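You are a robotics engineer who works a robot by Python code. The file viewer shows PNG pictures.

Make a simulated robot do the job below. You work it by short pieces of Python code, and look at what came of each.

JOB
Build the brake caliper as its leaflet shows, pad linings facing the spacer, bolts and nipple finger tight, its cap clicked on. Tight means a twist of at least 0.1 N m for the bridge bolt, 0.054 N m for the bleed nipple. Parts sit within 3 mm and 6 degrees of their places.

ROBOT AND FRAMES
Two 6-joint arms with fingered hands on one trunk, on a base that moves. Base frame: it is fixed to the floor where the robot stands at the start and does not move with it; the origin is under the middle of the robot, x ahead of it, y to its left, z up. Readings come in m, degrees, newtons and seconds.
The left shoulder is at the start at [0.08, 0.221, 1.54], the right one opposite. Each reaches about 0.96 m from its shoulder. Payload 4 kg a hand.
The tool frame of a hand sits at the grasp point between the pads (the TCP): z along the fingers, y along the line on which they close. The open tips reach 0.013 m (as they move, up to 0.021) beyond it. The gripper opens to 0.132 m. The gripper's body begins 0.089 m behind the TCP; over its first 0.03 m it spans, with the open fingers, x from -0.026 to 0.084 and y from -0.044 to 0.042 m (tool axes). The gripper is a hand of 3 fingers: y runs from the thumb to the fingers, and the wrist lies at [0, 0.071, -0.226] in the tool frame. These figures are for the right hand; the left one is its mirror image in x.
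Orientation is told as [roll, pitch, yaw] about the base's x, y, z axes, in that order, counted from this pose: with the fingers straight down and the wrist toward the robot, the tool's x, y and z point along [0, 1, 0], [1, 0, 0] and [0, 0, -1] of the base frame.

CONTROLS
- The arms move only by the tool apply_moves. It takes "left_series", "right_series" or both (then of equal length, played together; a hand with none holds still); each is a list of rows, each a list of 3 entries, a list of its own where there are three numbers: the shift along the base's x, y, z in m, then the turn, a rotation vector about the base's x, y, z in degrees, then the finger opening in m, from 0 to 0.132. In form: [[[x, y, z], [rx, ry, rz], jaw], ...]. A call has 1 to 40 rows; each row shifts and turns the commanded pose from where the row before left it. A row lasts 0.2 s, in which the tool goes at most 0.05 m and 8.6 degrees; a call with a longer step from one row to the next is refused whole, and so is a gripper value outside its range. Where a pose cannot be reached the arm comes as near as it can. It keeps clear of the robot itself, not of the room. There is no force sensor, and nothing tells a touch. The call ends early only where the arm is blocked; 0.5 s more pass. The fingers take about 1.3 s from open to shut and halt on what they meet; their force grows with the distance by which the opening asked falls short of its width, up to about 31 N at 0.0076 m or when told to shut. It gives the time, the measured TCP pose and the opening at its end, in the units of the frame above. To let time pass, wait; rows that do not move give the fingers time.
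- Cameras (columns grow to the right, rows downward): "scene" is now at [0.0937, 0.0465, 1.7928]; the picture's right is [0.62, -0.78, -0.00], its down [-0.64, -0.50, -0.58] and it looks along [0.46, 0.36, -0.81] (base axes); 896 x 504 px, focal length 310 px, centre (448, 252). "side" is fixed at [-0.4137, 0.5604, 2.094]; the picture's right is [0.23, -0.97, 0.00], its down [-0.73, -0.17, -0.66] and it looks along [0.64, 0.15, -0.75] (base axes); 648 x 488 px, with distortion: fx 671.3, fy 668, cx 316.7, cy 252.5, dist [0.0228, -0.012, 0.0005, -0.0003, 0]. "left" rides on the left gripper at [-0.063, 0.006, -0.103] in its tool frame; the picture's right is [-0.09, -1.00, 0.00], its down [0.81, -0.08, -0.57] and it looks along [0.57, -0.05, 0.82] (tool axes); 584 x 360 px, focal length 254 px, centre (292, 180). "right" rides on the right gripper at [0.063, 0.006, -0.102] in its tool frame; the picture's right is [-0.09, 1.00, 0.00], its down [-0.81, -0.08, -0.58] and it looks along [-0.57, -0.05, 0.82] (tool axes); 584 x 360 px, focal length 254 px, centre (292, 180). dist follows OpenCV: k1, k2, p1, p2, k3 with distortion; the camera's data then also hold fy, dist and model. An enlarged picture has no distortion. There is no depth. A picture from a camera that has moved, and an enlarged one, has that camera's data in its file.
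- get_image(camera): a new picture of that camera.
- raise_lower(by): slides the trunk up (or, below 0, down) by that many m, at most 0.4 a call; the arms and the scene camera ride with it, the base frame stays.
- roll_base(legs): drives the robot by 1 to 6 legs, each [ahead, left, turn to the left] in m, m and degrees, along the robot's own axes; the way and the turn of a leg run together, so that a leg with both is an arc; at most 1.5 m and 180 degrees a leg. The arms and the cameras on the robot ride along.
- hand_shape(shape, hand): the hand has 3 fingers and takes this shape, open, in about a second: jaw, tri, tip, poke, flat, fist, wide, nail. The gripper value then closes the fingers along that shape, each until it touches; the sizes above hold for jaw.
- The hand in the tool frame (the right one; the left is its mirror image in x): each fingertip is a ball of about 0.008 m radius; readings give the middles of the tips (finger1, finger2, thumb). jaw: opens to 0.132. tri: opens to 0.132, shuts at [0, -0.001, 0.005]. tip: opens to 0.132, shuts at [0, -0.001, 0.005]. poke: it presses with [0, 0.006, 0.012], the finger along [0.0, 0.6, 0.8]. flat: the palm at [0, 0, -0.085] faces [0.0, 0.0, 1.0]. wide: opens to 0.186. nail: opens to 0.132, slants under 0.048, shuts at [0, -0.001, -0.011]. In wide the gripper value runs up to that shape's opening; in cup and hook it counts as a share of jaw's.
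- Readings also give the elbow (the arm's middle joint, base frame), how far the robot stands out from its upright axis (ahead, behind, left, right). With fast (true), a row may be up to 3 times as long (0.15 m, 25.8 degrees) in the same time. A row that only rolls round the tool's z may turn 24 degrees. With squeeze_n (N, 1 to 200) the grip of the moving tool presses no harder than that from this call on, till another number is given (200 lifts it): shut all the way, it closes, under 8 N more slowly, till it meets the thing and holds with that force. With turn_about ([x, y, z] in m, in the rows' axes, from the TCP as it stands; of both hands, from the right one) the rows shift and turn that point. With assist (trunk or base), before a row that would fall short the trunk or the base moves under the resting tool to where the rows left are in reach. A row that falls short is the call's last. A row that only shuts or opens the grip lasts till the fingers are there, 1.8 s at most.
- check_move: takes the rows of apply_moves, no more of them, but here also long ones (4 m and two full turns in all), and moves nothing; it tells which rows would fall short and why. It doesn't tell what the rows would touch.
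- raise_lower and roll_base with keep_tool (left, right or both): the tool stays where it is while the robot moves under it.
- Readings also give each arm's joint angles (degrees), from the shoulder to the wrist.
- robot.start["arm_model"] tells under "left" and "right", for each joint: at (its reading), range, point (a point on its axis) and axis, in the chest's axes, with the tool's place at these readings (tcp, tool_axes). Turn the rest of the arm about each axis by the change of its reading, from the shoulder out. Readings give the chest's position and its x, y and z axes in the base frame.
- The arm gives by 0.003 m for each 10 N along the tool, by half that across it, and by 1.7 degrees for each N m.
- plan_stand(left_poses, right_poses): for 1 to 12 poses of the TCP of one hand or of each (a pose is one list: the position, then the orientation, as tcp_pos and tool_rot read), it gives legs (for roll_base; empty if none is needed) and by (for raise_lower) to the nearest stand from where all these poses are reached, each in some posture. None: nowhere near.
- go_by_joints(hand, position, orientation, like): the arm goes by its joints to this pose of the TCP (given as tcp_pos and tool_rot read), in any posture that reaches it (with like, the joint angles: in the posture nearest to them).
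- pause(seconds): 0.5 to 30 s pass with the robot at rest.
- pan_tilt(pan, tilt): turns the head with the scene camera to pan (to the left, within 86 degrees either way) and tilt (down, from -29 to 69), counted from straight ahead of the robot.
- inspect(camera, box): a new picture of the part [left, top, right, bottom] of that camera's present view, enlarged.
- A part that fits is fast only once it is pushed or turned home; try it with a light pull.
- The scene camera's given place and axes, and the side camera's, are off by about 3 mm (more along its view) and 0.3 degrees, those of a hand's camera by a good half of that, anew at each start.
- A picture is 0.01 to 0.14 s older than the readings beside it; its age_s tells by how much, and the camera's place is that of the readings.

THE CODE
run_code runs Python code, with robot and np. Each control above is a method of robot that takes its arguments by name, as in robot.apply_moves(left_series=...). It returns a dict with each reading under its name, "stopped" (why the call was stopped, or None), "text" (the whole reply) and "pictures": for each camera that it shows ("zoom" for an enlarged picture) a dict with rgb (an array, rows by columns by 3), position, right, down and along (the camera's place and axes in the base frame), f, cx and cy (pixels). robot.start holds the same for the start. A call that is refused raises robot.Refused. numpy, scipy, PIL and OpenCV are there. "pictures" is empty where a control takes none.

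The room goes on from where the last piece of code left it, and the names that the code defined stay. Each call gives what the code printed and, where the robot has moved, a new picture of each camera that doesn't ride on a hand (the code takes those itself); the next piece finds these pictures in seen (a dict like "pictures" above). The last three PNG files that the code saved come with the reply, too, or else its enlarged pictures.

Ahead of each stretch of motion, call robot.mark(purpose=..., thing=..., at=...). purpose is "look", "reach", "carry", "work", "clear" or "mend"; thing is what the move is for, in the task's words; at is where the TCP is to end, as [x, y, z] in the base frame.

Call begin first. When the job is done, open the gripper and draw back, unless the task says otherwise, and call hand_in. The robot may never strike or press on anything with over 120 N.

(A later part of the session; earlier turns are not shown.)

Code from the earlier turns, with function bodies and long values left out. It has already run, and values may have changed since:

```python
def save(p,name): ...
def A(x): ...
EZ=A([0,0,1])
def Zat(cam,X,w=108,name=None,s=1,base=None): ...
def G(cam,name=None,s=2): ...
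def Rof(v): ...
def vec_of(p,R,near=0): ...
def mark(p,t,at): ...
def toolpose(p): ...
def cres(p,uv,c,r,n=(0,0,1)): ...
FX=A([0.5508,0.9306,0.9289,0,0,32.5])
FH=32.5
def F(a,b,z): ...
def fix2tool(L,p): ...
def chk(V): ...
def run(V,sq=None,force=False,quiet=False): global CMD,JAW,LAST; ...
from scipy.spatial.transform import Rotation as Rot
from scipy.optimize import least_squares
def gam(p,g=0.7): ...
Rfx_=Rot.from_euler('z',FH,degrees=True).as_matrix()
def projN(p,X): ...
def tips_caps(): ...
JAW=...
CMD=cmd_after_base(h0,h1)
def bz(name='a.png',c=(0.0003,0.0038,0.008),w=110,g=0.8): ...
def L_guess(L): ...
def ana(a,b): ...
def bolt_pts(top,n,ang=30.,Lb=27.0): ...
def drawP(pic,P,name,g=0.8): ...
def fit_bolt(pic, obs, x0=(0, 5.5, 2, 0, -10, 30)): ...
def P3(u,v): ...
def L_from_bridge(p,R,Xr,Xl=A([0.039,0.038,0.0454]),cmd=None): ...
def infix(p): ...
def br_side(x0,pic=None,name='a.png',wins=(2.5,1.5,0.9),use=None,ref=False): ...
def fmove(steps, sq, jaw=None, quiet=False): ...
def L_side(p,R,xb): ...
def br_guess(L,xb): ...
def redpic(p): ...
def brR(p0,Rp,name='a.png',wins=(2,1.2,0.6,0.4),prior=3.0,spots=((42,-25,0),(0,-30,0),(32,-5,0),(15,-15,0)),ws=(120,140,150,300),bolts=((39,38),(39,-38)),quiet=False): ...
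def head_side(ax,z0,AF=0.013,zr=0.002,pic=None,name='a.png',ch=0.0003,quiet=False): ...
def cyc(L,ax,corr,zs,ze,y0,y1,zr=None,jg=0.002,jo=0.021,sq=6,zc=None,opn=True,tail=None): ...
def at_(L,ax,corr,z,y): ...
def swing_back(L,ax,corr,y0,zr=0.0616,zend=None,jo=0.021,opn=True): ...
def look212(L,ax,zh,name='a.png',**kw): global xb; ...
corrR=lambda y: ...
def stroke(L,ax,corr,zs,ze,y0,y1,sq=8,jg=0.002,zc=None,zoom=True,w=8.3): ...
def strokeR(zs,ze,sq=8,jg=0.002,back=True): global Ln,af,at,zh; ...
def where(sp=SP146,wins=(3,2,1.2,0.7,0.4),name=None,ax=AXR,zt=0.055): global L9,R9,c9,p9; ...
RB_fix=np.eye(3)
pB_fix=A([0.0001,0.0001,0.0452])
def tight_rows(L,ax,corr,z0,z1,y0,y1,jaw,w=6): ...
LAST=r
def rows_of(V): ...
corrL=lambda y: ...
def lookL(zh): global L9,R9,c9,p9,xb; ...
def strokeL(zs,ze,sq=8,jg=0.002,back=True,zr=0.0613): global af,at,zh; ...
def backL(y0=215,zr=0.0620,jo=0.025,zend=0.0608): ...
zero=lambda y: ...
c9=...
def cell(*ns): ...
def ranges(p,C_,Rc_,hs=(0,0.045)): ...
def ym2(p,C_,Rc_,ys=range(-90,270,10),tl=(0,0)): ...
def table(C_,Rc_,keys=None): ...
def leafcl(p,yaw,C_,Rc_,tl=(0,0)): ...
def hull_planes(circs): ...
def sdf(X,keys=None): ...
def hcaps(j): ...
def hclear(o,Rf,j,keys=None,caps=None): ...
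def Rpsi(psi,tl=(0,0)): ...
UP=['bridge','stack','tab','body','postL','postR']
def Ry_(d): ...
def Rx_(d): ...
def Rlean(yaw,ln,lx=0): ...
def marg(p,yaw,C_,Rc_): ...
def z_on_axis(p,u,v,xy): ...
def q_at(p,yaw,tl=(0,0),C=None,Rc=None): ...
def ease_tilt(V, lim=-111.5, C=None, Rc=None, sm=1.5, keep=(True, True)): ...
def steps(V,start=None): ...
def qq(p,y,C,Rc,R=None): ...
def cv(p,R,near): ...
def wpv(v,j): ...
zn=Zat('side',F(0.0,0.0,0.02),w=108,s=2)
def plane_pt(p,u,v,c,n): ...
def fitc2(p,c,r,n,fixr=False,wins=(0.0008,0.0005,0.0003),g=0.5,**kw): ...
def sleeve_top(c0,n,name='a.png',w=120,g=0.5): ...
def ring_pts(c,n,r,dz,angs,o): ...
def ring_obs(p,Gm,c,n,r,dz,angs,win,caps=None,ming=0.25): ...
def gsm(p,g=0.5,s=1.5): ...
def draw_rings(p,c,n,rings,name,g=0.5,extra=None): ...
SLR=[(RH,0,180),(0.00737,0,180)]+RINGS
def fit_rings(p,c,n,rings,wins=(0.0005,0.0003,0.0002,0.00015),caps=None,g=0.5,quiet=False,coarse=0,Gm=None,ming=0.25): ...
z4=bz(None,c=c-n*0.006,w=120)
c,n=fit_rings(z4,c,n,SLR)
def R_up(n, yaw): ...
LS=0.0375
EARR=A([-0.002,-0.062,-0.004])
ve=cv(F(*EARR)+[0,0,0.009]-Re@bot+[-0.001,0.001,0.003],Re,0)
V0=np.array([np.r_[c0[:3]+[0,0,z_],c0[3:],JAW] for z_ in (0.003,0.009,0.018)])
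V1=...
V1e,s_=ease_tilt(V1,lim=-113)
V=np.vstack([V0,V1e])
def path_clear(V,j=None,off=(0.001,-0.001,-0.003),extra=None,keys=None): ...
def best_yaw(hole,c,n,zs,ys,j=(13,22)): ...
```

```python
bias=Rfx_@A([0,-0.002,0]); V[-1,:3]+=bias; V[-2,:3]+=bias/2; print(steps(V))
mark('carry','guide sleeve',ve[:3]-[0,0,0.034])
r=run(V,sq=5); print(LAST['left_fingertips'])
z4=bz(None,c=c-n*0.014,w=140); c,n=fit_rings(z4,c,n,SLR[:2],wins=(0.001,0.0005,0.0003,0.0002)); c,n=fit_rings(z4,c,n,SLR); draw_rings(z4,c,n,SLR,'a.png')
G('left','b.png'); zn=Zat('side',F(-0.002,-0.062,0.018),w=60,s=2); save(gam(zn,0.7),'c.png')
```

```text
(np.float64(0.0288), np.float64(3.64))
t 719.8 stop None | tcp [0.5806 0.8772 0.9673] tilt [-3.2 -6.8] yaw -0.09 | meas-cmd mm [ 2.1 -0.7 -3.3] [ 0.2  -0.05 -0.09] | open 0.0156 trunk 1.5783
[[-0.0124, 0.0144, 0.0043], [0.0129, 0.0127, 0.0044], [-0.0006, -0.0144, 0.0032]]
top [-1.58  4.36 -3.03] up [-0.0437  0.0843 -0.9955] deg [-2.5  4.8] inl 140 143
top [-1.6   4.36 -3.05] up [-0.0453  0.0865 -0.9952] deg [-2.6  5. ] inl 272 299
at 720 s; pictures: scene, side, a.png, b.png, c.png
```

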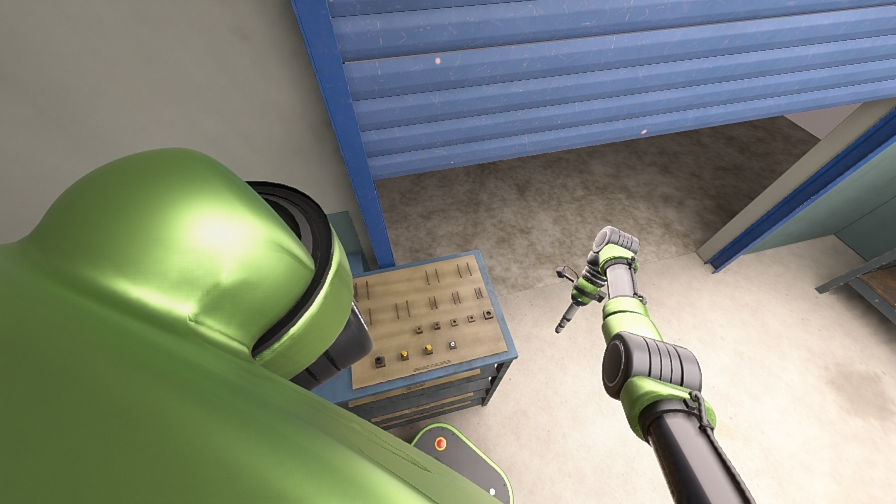

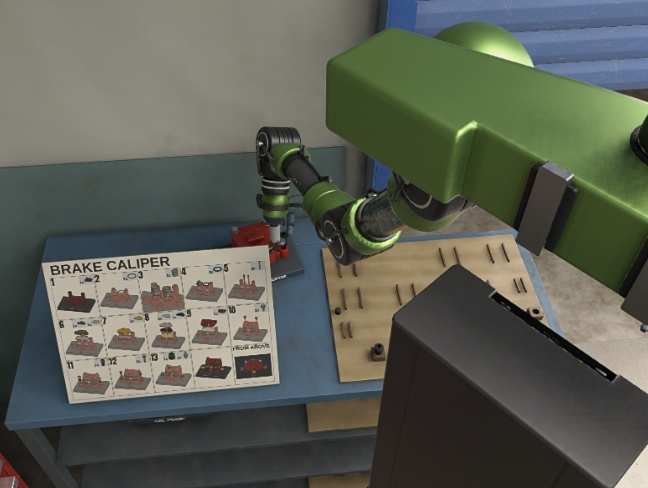

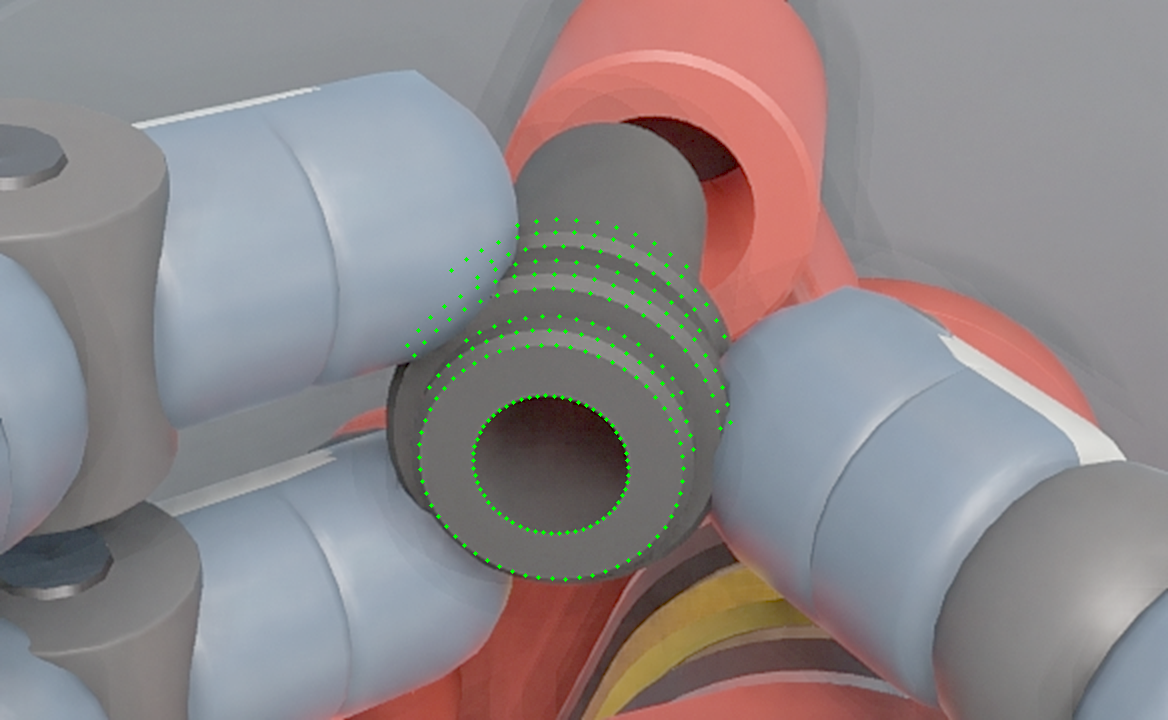

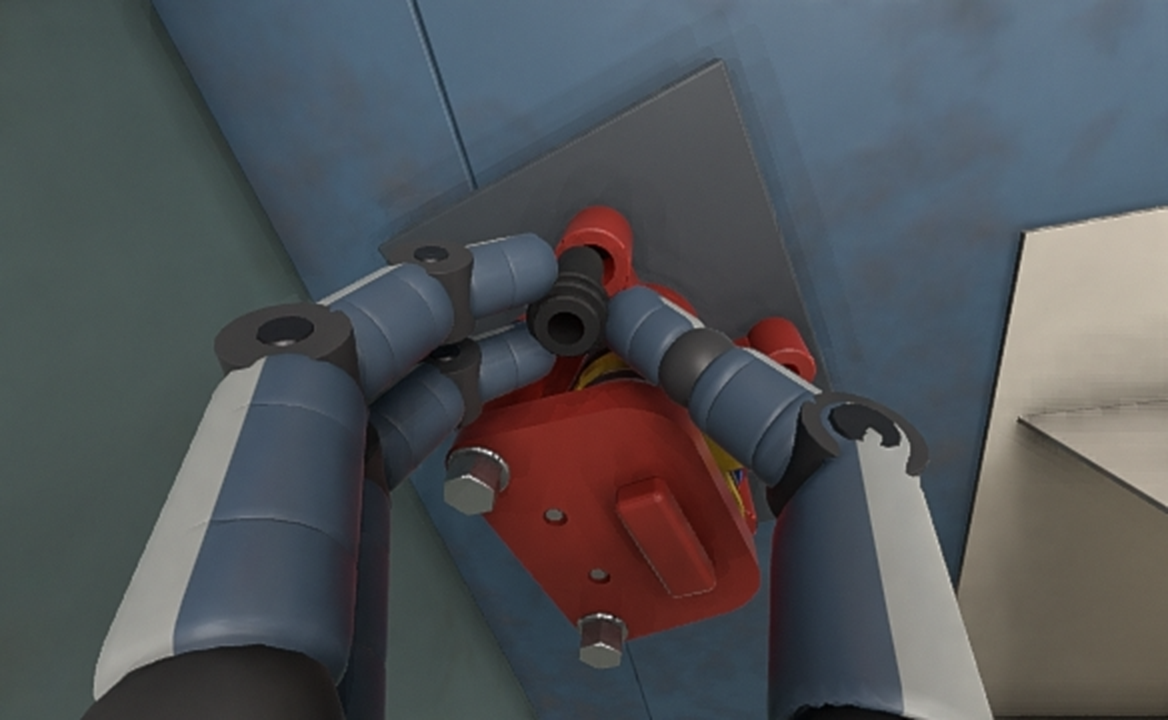

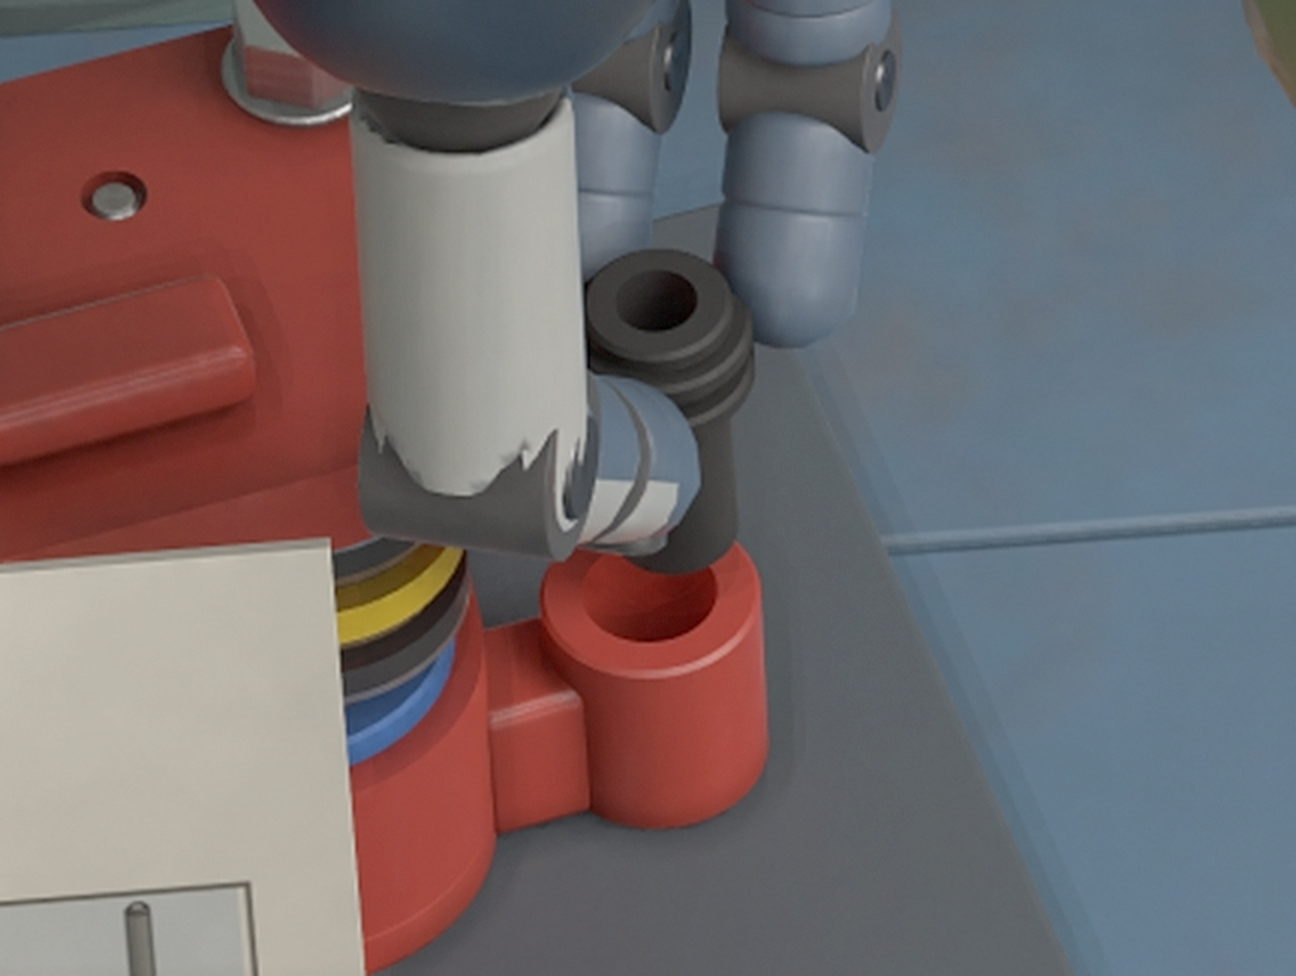

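```python
def L_cam():
    b=G('left'); pT,RT=toolpose(b); return dict(p=Rfx_.T@(pT-FX[:3]),R=Rfx_.T@RT,cmd=CMD.copy(),x=FX.copy())
Lc=L_cam(); print('cam',vec_of(Lc['p']*1000,Lc['R'],CMD[5]-FH).round(2))
# sleeve bottom
Gm=gsm(z4); o=A(z4['position'])
dzs=np.linspace(-0.03,-0.04,101); dz=dzs[np.argmin([abs(projN(z4,ring_pts(c,n,0.007,d_,A([0.]),o)[0])[0,1]-123) for d_ in dzs])]; print('dz guess',dz)
for win in (0.0005,0.0003,0.0002):
    uv=ring_obs(z4,Gm,c,n,0.007,dz,np.linspace(-75,75,41),win); 
    s=least_squares(lambda y:np.r_[cres(z4,uv,c+n*y[0]+[0,y[2],0],y[1],n)*1e3],[dz,0.007,0],loss='cauchy',f_scale=0.04,x_scale=1e-3); dz=s.x[0]
print('bottom dz,r,dy',(s.x*1000).round(2),len(uv))
EARS=[(0.00735,0,180),(0.0113,0,180)]
ce=fix2tool(Lc,EARR); ne=Lc['R'].T@EZ; ze=bz(None,c=ce,w=98)
ce2,ne2=fit_rings(ze,ce,ne,EARS,wins=(0.002,0.001,0.0005,0.0003,0.0002),caps=tips_caps()+[(c*1000,(c-n*0.037)*1000,7.5),(c*1000,(c-n*0.01)*1000,10.5)],g=0.8); print('guess',(ce*1000).round(2),ne.round(4))
draw_rings(ze,ce2,ne2,EARS,'a.png',g=0.8)
p9,R9=brR(fix2tool(Lc,pB_fix),Lc['R'].T@RB_fix,name='b.png',spots=((35,-25,0),(5,25,0),(35,25,0),(20,0,0)),ws=(130,130,130,300),wins=(3,2,1.2,0.7,0.4)); L9=L_side(p9,R9,A([0.05,-0.3,0.2]))
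print('bridge-based',vec_of(L9['p']*1000,L9['R'],CMD[5]-FH).round(2),'ear by bridge',(fix2tool(L9,EARR)*1000).round(2),(L9['R'].T@EZ).round(4))
```

```text
cam [ -4.33 -61.33  38.78  -6.31  -4.14 -32.61]
dz guess -0.036699999999999997
bottom dz,r,dy [-36.63   6.94  -0.01] 40
top [ 2.29 -2.38 39.6 ] up [-0.0514  0.0916 -0.9945] deg [-2.9  5.2] inl 58 59
guess [ 3.   -2.82 42.65] [-0.0537  0.1198 -0.9913]
part at [ 53.   -28.82 -13.76] a [0.5471 0.8344 0.0672] up [-0.054   0.1153 -0.9919] n 321 inl 243 med 0.06 g [18.8  24.15  1.88  9.97  4.45  3.53 12.  ]
bridge-based [ -3.92 -61.2   37.74  -6.21  -3.86 -33.04] ear by bridge [ 2.64 -2.78 41.61] [-0.054   0.1153 -0.9919]
at 720 s; pictures: a.png, b.png
```

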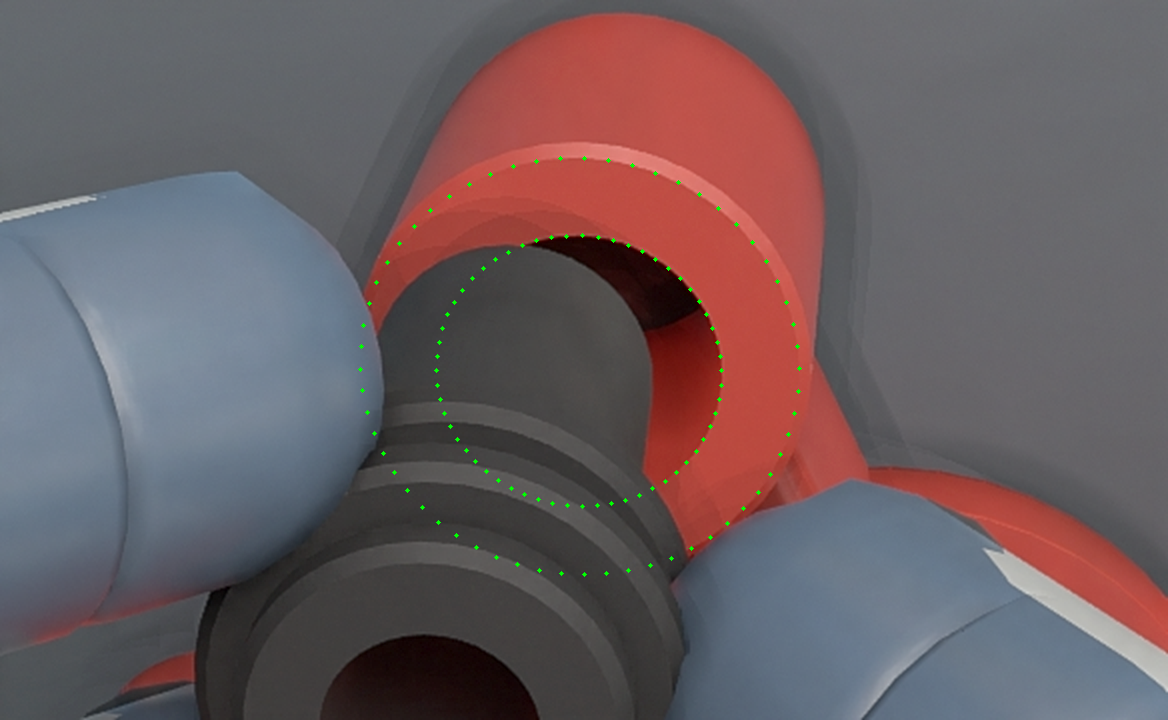

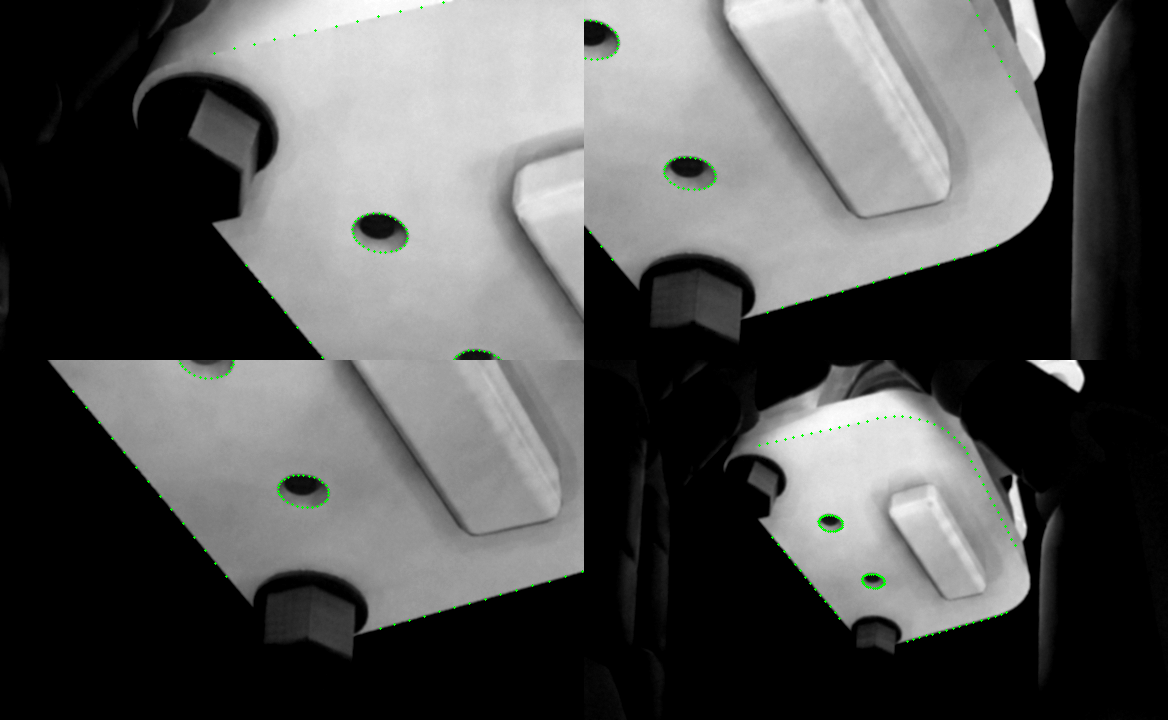

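```python
LS=0.03663
def ring_plane(p,c,n,rings,wins=(0.001,0.0005,0.0003,0.0002),caps=None,g=0.8,Gm=None,ming=0.25):
    # centre of known rings on a known plane; radii are free and reported
    Gm=gsm(p,g) if Gm is None else Gm; n=A(n); e1=np.cross([0,1.,0],n); e1/=np.linalg.norm(e1); e2=np.cross(n,e1); c=A(c); rr=A([r_[0] for r_ in rings]); r0=rr.copy()
    for w in wins:
        obs=[ring_obs(p,Gm,c,n,r_,dz,np.linspace(-am,am,max(int(am/2),12)),w,caps,ming) for r_,(_,dz,am) in zip(rr,rings)]
        def res(y): return np.concatenate([cres(p,uv,c+y[0]*e1+y[1]*e2+n*rg[1],r_,n)*1e3 for uv,r_,rg in zip(obs,y[2:],rings) if len(uv)]+[(y[2:]-r0)*300])
        s=least_squares(res,np.r_[0,0,rr],loss='cauchy',f_scale=0.04,x_scale=1e-3); c=c+s.x[0]*e1+s.x[1]*e2; rr=s.x[2:]
    print('ring centre',(c*1000).round(2),'r',(rr*1000).round(2),'inl',int((abs(s.fun)<0.06).sum()),len(s.fun))
    return c
def sl_caps(): return tips_caps()+[(c*1000,(c-n*(LS-0.002))*1000,7.5),(c*1000,(c-n*0.01)*1000,10.5)]
ne=L9['R'].T@EZ; ce=ring_plane(ze,fix2tool(L9,EARR),ne,EARS,caps=sl_caps())
def align_cmd(pt,n,ct,nt,h):
    # command that puts tool point pt (axis n) h above the target point ct (axis nt); all given in the present tool frame
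    dR=Rot.from_rotvec(np.cross(n,nt)).as_matrix(); dp=ct+nt*h-dR@pt; R=Rof(CMD)
    return vec_of(CMD[:3]+R@dp,R@dR,CMD[5])
def rel(pt,n,ct,nt):
    d=pt-ct; hh=d@nt; print('height',round(hh*1000,2),'lateral',((d-hh*nt)*1000).round(2),'tilt diff',np.degrees((n-nt)[:2]).round(1)); return hh
bot=c-n*LS; rel(bot,n,ce,ne)
def side_ring(center,r_,name=None,w=60,ang=None,win=(0.001,0.0005,0.0003),zn=None):
    zn=Zat('side',F(*center)+[0,0,0.008],w=w,s=2) if zn is None else zn; return zn
vt=align_cmd(bot,n,ce,ne,0.002); print(vt,(vt-CMD).round(4))
def rows_to(vt,fs,j=None):
    return np.array([np.r_[CMD[:2]+(vt[:2]-CMD[:2])*f[0],CMD[2]+(vt[2]-CMD[2])*f[1],CMD[3:]+(vt[3:]-CMD[3:])*f[0],JAW if j is None else j] for f in fs])
V=rows_to(vt,((0.45,0.25),(0.9,0.65),(1,1))); print(path_clear(V,13,keys=UP))
cmd_prev=CMD.copy(); ce_prev=ce.copy(); ne_prev=ne.copy()
r=run(V,sq=5)
def carry_pt(pt,cmd0): return Rof(CMD).T@(cmd0[:3]+Rof(cmd0)@pt-CMD[:3])
def carry_n(n_,cmd0): return Rof(CMD).T@Rof(cmd0)@n_
def look_ear(hole,name='a.png',spots=((35,-25,0),(5,25,0),(35,25,0),(20,0,0)),ws=(130,130,130,300)):
    global c,n,ce,ne,p9,R9,L9,c9,z4
    z4=bz(None,c=c-n*0.016,w=130); c,n=fit_rings(z4,c,n,SLR+[(0.00694,-LS,70)])
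    p9,R9=brR(carry_pt(p9,c9),Rof(CMD).T@Rof(c9)@R9,name=None,spots=spots,ws=ws,wins=(2,1.2,0.7,0.4),quiet=True); c9=CMD.copy(); L9=L_side(p9,R9,A([0.05,-0.3,0.2]))
    ne=L9['R'].T@EZ; ce0=fix2tool(L9,hole); print('ear by bridge',(ce0*1000).round(2)); ze=bz(None,c=ce0,w=98); ce=ring_plane(ze,ce0,ne,EARS,caps=sl_caps())
    o=A(ze['position']); draw_rings(ze,ce,ne,EARS,name,g=0.8,extra=ring_pts(c,n,0.00694,-LS,np.linspace(-80,80,30),o)[0])
    return rel(c-n*LS,n,ce,ne)
c9=cmd_prev; look_ear(EARR); zn=Zat('side',F(-0.002,-0.062,0.018),w=60,s=2); save(gam(zn,0.7),'c.png')
```

```text
ring centre [ 3.14 -2.59 41.61] r [ 7.37 11.38] inl 78 80
height 8.74 lateral [-2.61  2.76  0.46] tilt diff [ 0.5 -1.6]
[ 0.5767  0.8802  0.964  -2.8869 -5.0911  0.012 ] [-0.0018  0.0023 -0.0066  0.5063  1.6578  0.012 ]
[(3.6, 'f2', 'bridge'), (2.6, 'f2', 'bridge'), (3.0, 'f2', 'bridge')]
t 721.5 stop None | tcp [0.5776 0.8792 0.9617] tilt [-2.8 -5.3] yaw -0.13 | meas-cmd mm [ 0.9 -1.  -2.3] [ 0.08 -0.2  -0.14] | open 0.0156 trunk 1.5783
top [-1.63  4.36 -3.1 ] up [-0.0442  0.084  -0.9955] deg [-2.5  4.8] inl 291 320
ear by bridge [ 0.45  1.56 35.51]
ring centre [ 0.81  1.64 35.5 ] r [ 7.35 11.38] inl 42 44
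height 2.13 lateral [-0.71 -0.55 -0.01] tilt diff [ 0.3 -0.3]
at 722 s; pictures: scene, side, a.png, c.png
```

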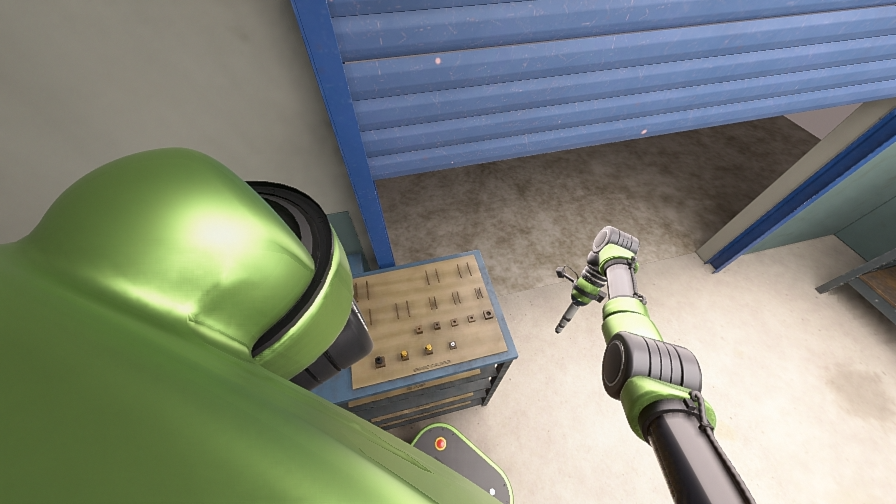

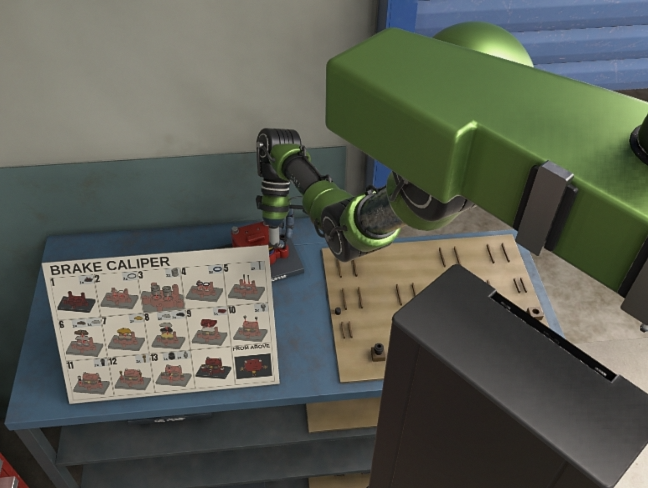

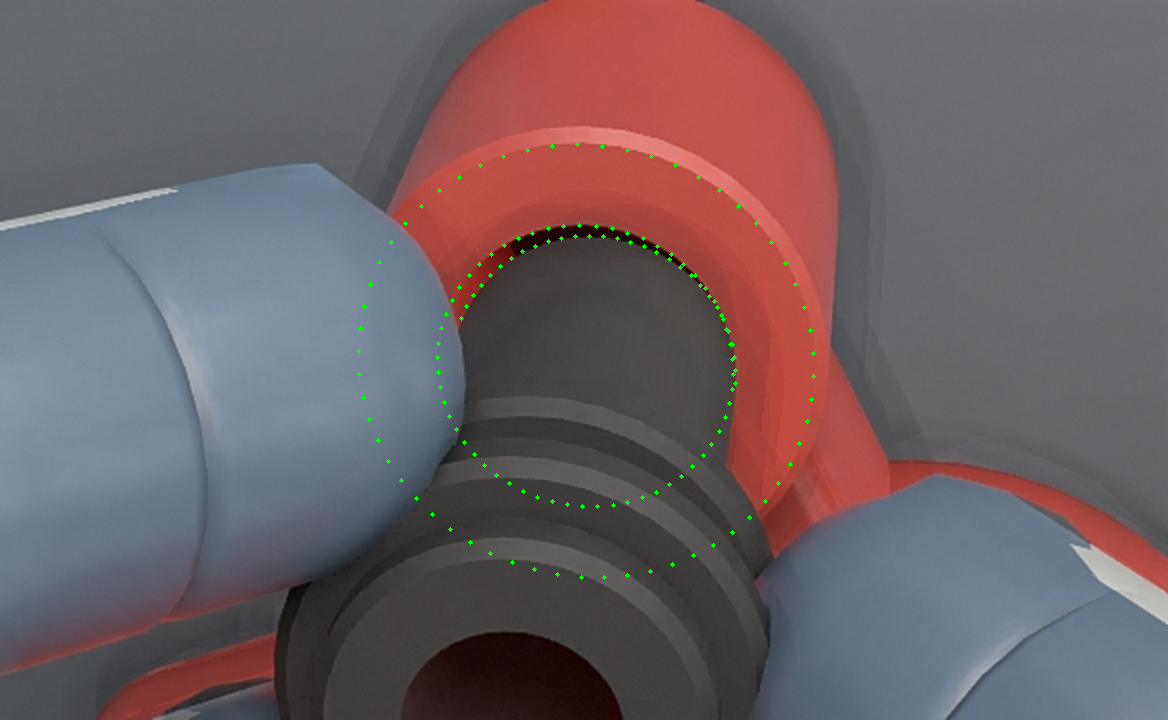

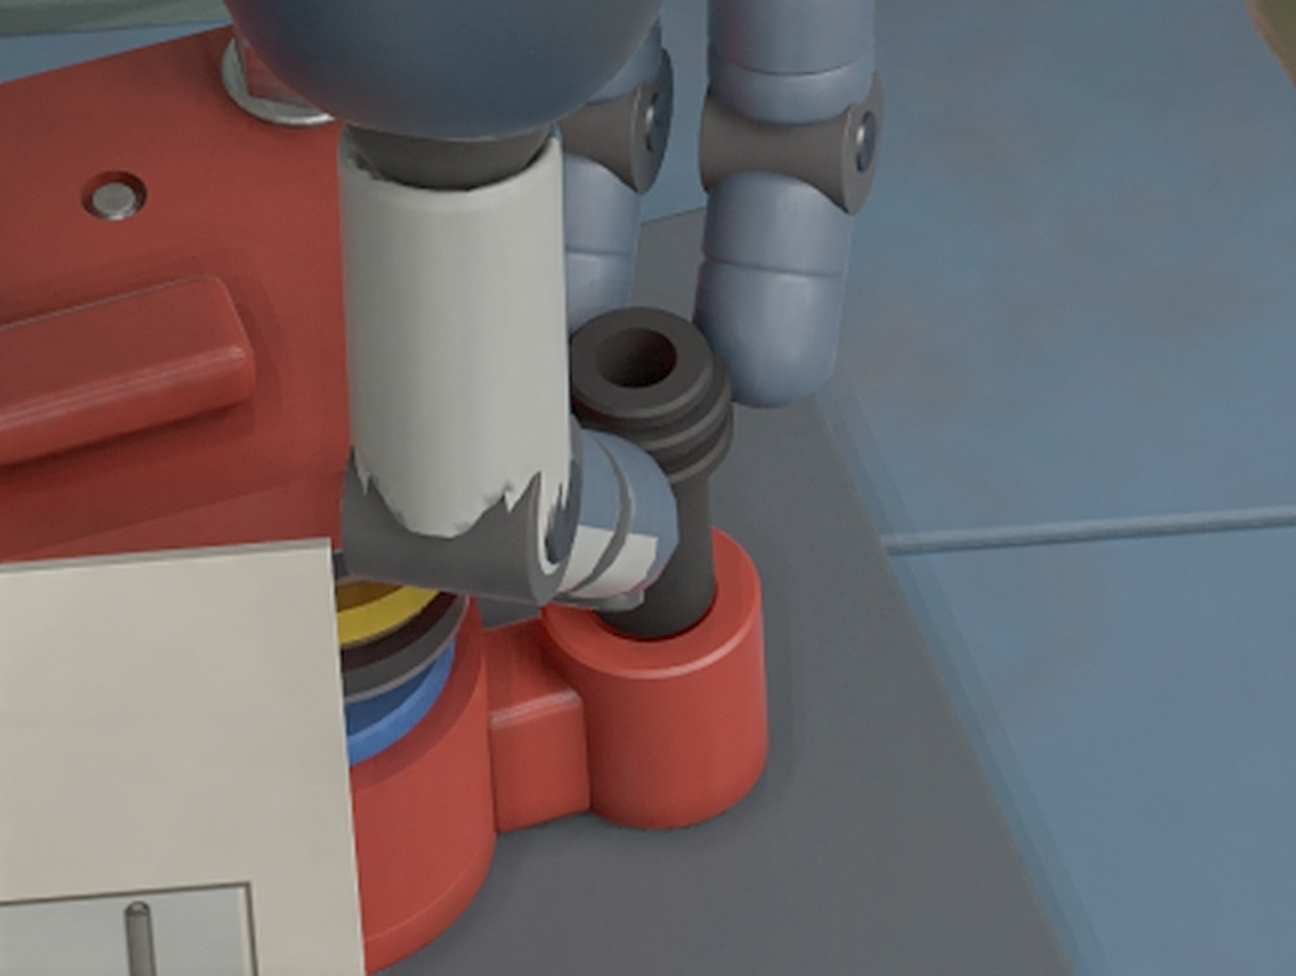

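```python
bot=c-n*LS; vt=align_cmd(bot,n,ce,ne,-0.004)
V=rows_to(vt,((1,0.12),(1,0.35),(1,0.65),(1,1))); print((V[:,:3]-CMD[:3]).round(4))
r=run(V,sq=5); print(LAST['left_fingertips']); look_ear(EARR); zn=Zat('side',F(-0.002,-0.062,0.018),w=60,s=2); save(gam(zn,0.7),'c.png')
```

```text
[[ 0.0007  0.0005 -0.0007]
 [ 0.0007  0.0005 -0.0021]
 [ 0.0007  0.0005 -0.004 ]
 [ 0.0007  0.0005 -0.0061]]
t 722.7 stop None | tcp [0.5787 0.8813 0.9561] tilt [-2.29 -4.7 ] yaw 0.01 | meas-cmd mm [ 1.3  0.5 -1.8] [ 0.3   0.08 -0.  ] | open 0.0157 trunk 1.5783
[[-0.0124, 0.0144, 0.0043], [0.0129, 0.0127, 0.0044], [-0.0006, -0.0144, 0.0032]]
top [-1.45  4.34 -3.16] up [-0.0163  0.0839 -0.9963] deg [-0.9  4.8] inl 270 305
ear by bridge [-1.16  1.09 30.21]
ring centre [-0.87  1.2  30.2 ] r [ 7.38 11.41] inl 63 64
height -3.12 lateral [-0.11  0.31  0.03] tilt diff [1.5 0.3]
at 723 s; pictures: scene, side, a.png, c.png
```

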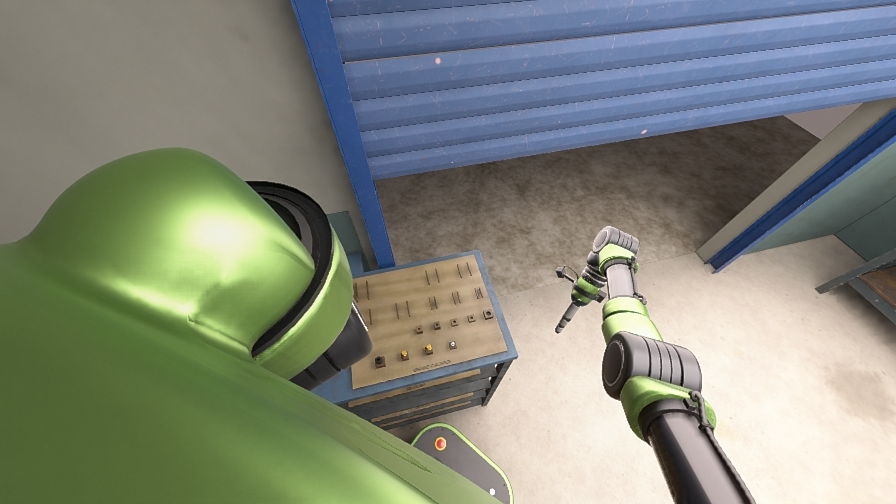

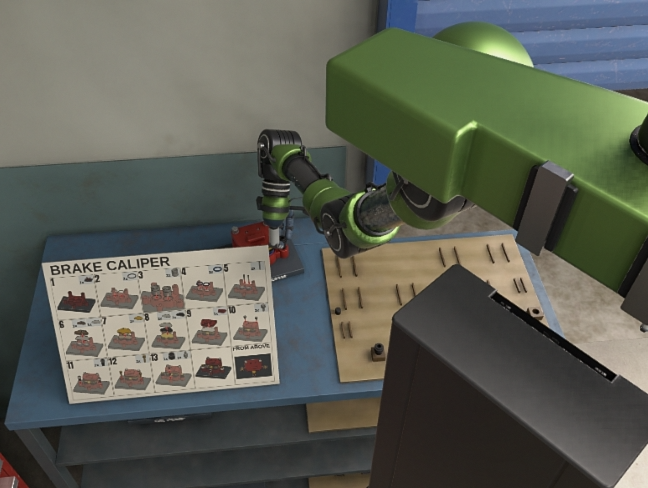

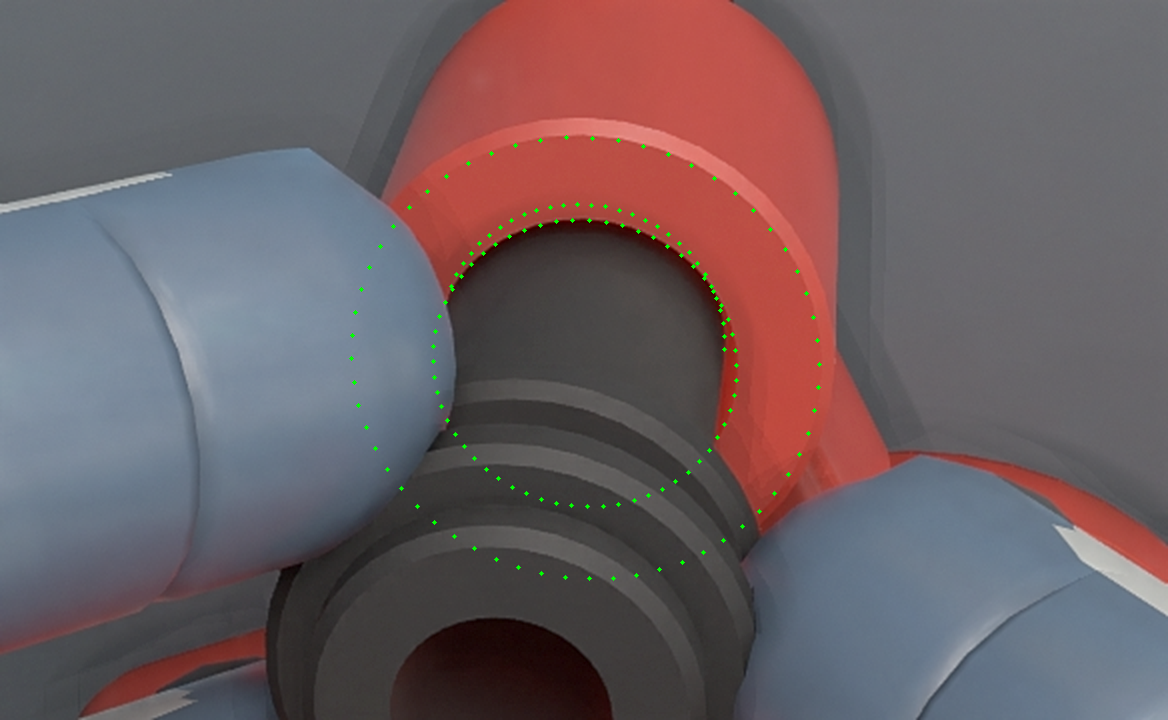

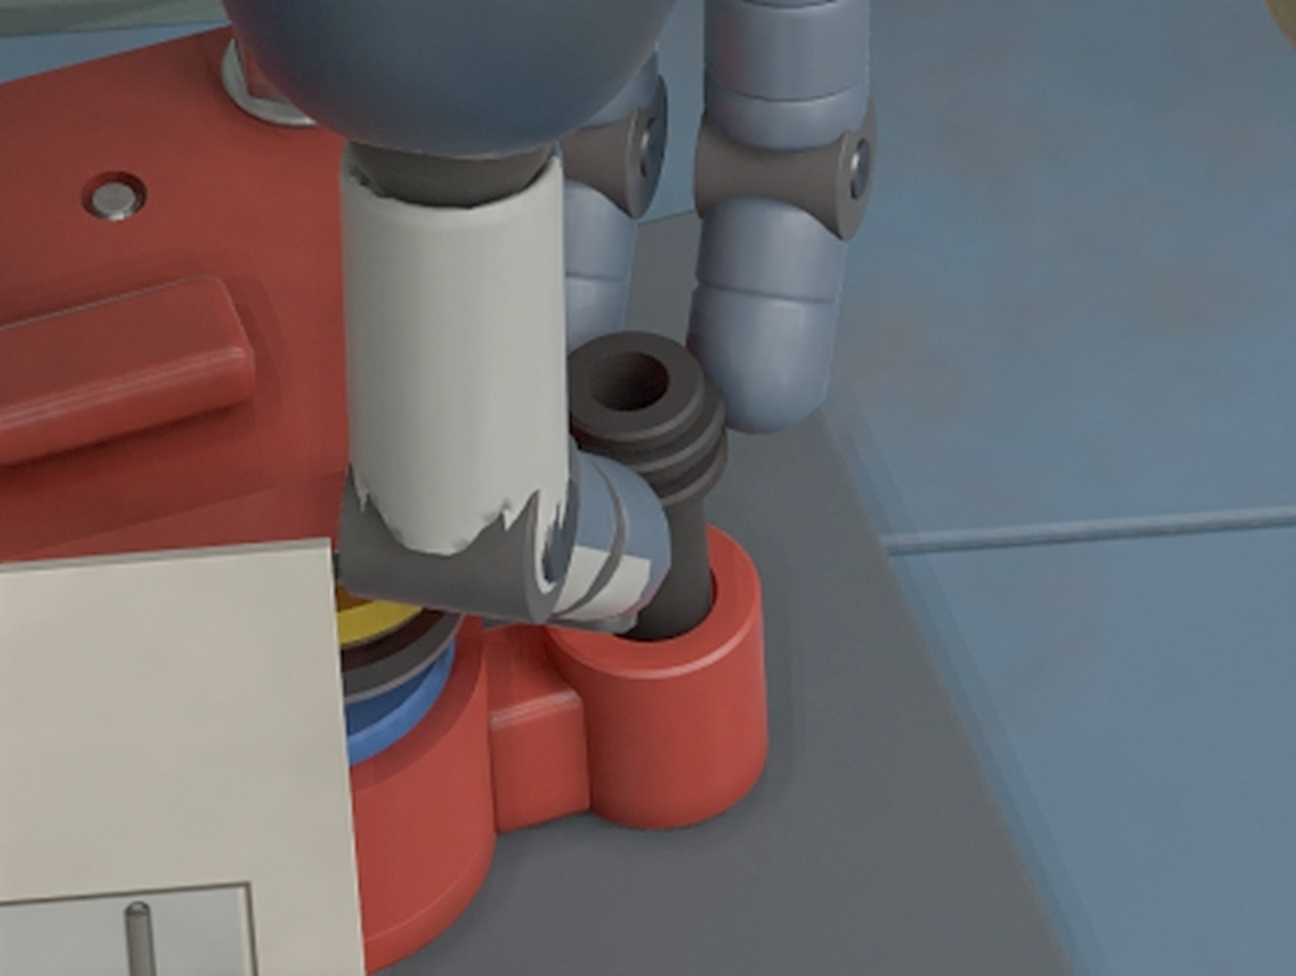

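```python
rel(c,n,ce,ne)
vt=align_cmd(c,ne,ce,ne,0.016)
V=rows_to(vt,((0.7,0.12),(1,0.35),(1,0.62),(1,0.85),(1,1))); print((V[:,:3]-CMD[:3]).round(4),path_clear(V,13,keys=UP,off=(0.001,0,-0.002)))
r=run(V,sq=5); print(LAST['left_fingertips']); look_ear(EARR); rel(c,n,ce,ne); zn=Zat('side',F(-0.002,-0.062,0.012),w=60,s=2); save(gam(zn,0.7),'c.png')
```

```text
height 33.5 lateral [0.87 0.53 0.  ] tilt diff [1.5 0.3]
[[-0.0003 -0.0006 -0.0021]
 [-0.0004 -0.0009 -0.0061]
 [-0.0004 -0.0009 -0.0109]
 [-0.0004 -0.0009 -0.0149]
 [-0.0004 -0.0009 -0.0175]] [(3.1, 't', 'stack'), (3.3, 't', 'stack'), (3.3, 't', 'stack'), (1.9, 't', 'body'), (1.1, 't', 'body')]
t 724.2 stop None | tcp [0.5787 0.8795 0.9381] tilt [-2.29 -4.7 ] yaw 0.01 | meas-cmd mm [ 1.7 -0.4 -2.3] [ 0.3   0.08 -0.  ] | open 0.0155 trunk 1.5783
[[-0.0124, 0.0144, 0.0043], [0.0129, 0.0127, 0.0044], [-0.0006, -0.0144, 0.0032]]
top [-1.52  4.33 -3.09] up [-0.0377  0.0803 -0.9961] deg [-2.2  4.6] inl 281 308
ear by bridge [-1.01  2.88 12.35]
ring centre [-0.8   3.01 12.35] r [ 7.35 11.36] inl 24 24
height -21.12 lateral [-0.25  0.03  0.01] tilt diff [0.3 0.1]
height 15.51 lateral [-0.06  0.11  0.01] tilt diff [0.3 0.1]
at 724 s; pictures: scene, side, a.png, c.png
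```

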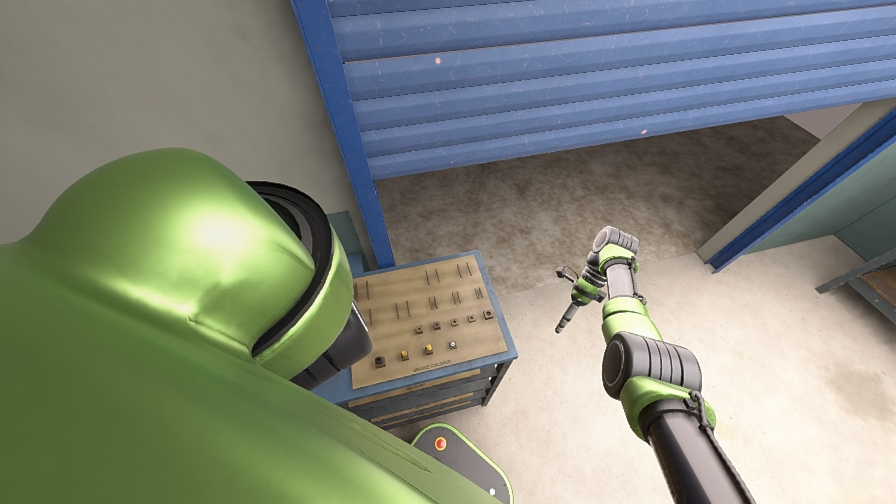

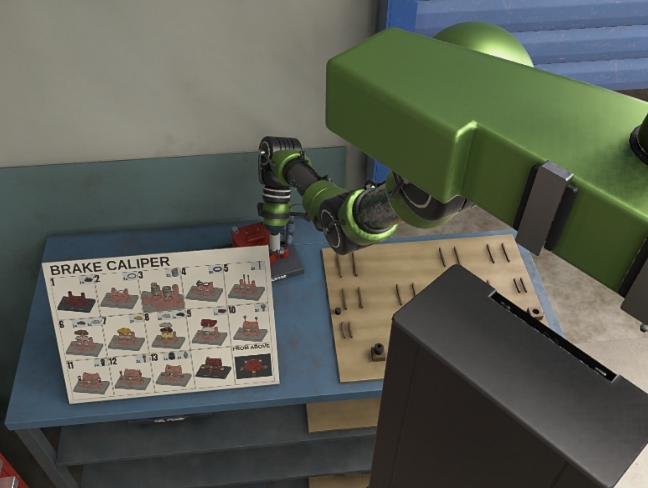

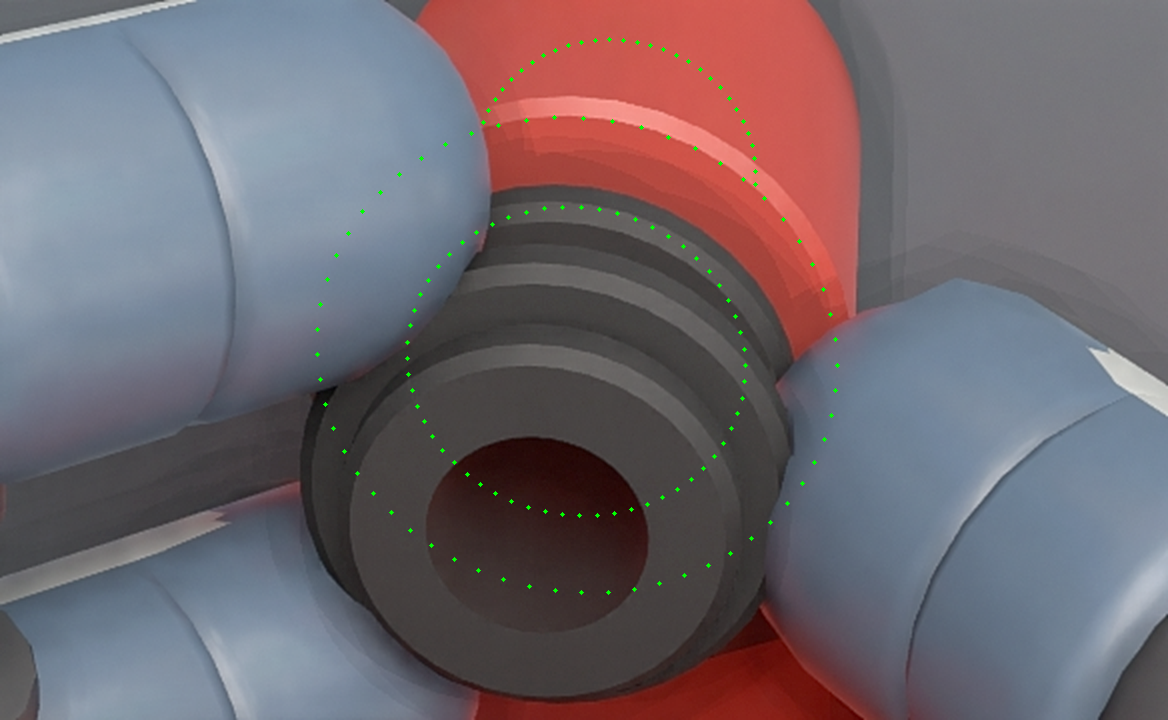

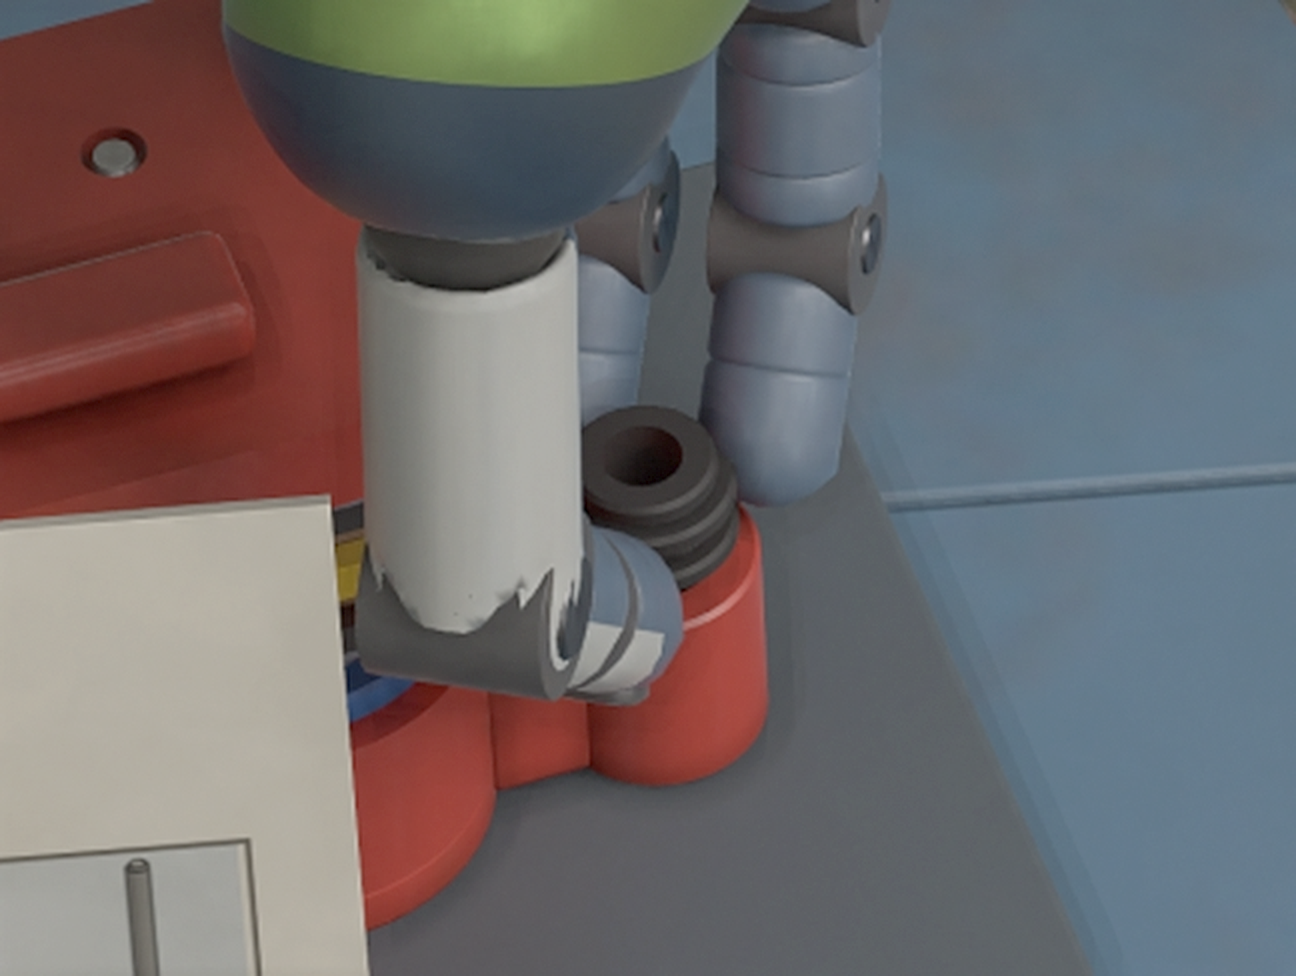

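```python
mark('work','guide sleeve',CMD[:3]-[0,0,0.005])
V=np.array([np.r_[CMD[:3]+[0,0,-z_/1000],CMD[3:],0.006] for z_ in (1.5,3.5,5.5)])
r=run(V,sq=9); print(LAST['left_fingertips']); look_ear(EARR); rel(c,n,ce,ne); zn=Zat('side',F(-0.002,-0.062,0.012),w=60,s=2); save(gam(zn,0.7),'c.png')
```

```text
t 725.2 stop None | tcp [0.5793 0.8803 0.9359] tilt [-2.29 -4.7 ] yaw 0.01 | meas-cmd mm [2.3 0.4 1. ] [ 0.3   0.08 -0.  ] | open 0.0133 trunk 1.5787
[[-0.0118, 0.0125, 0.0039], [0.0117, 0.0126, 0.0054], [-0.0001, -0.0096, 0.0018]]
top [-1.33  4.49 -3.29] up [-0.0391  0.0795 -0.9961] deg [-2.2  4.6] inl 72 191
ear by bridge [-5.46  2.77  5.31]
ring centre [-4.28  2.96  5.27] r [ 7.63 11.31] inl 28 33
height -28.12 lateral [ 3.08  0.8  -0.08] tilt diff [0.4 0.1]
height 8.51 lateral [ 3.34  0.88 -0.09] tilt diff [0.4 0.1]
at 725 s; pictures: scene, side, a.png, c.png
```

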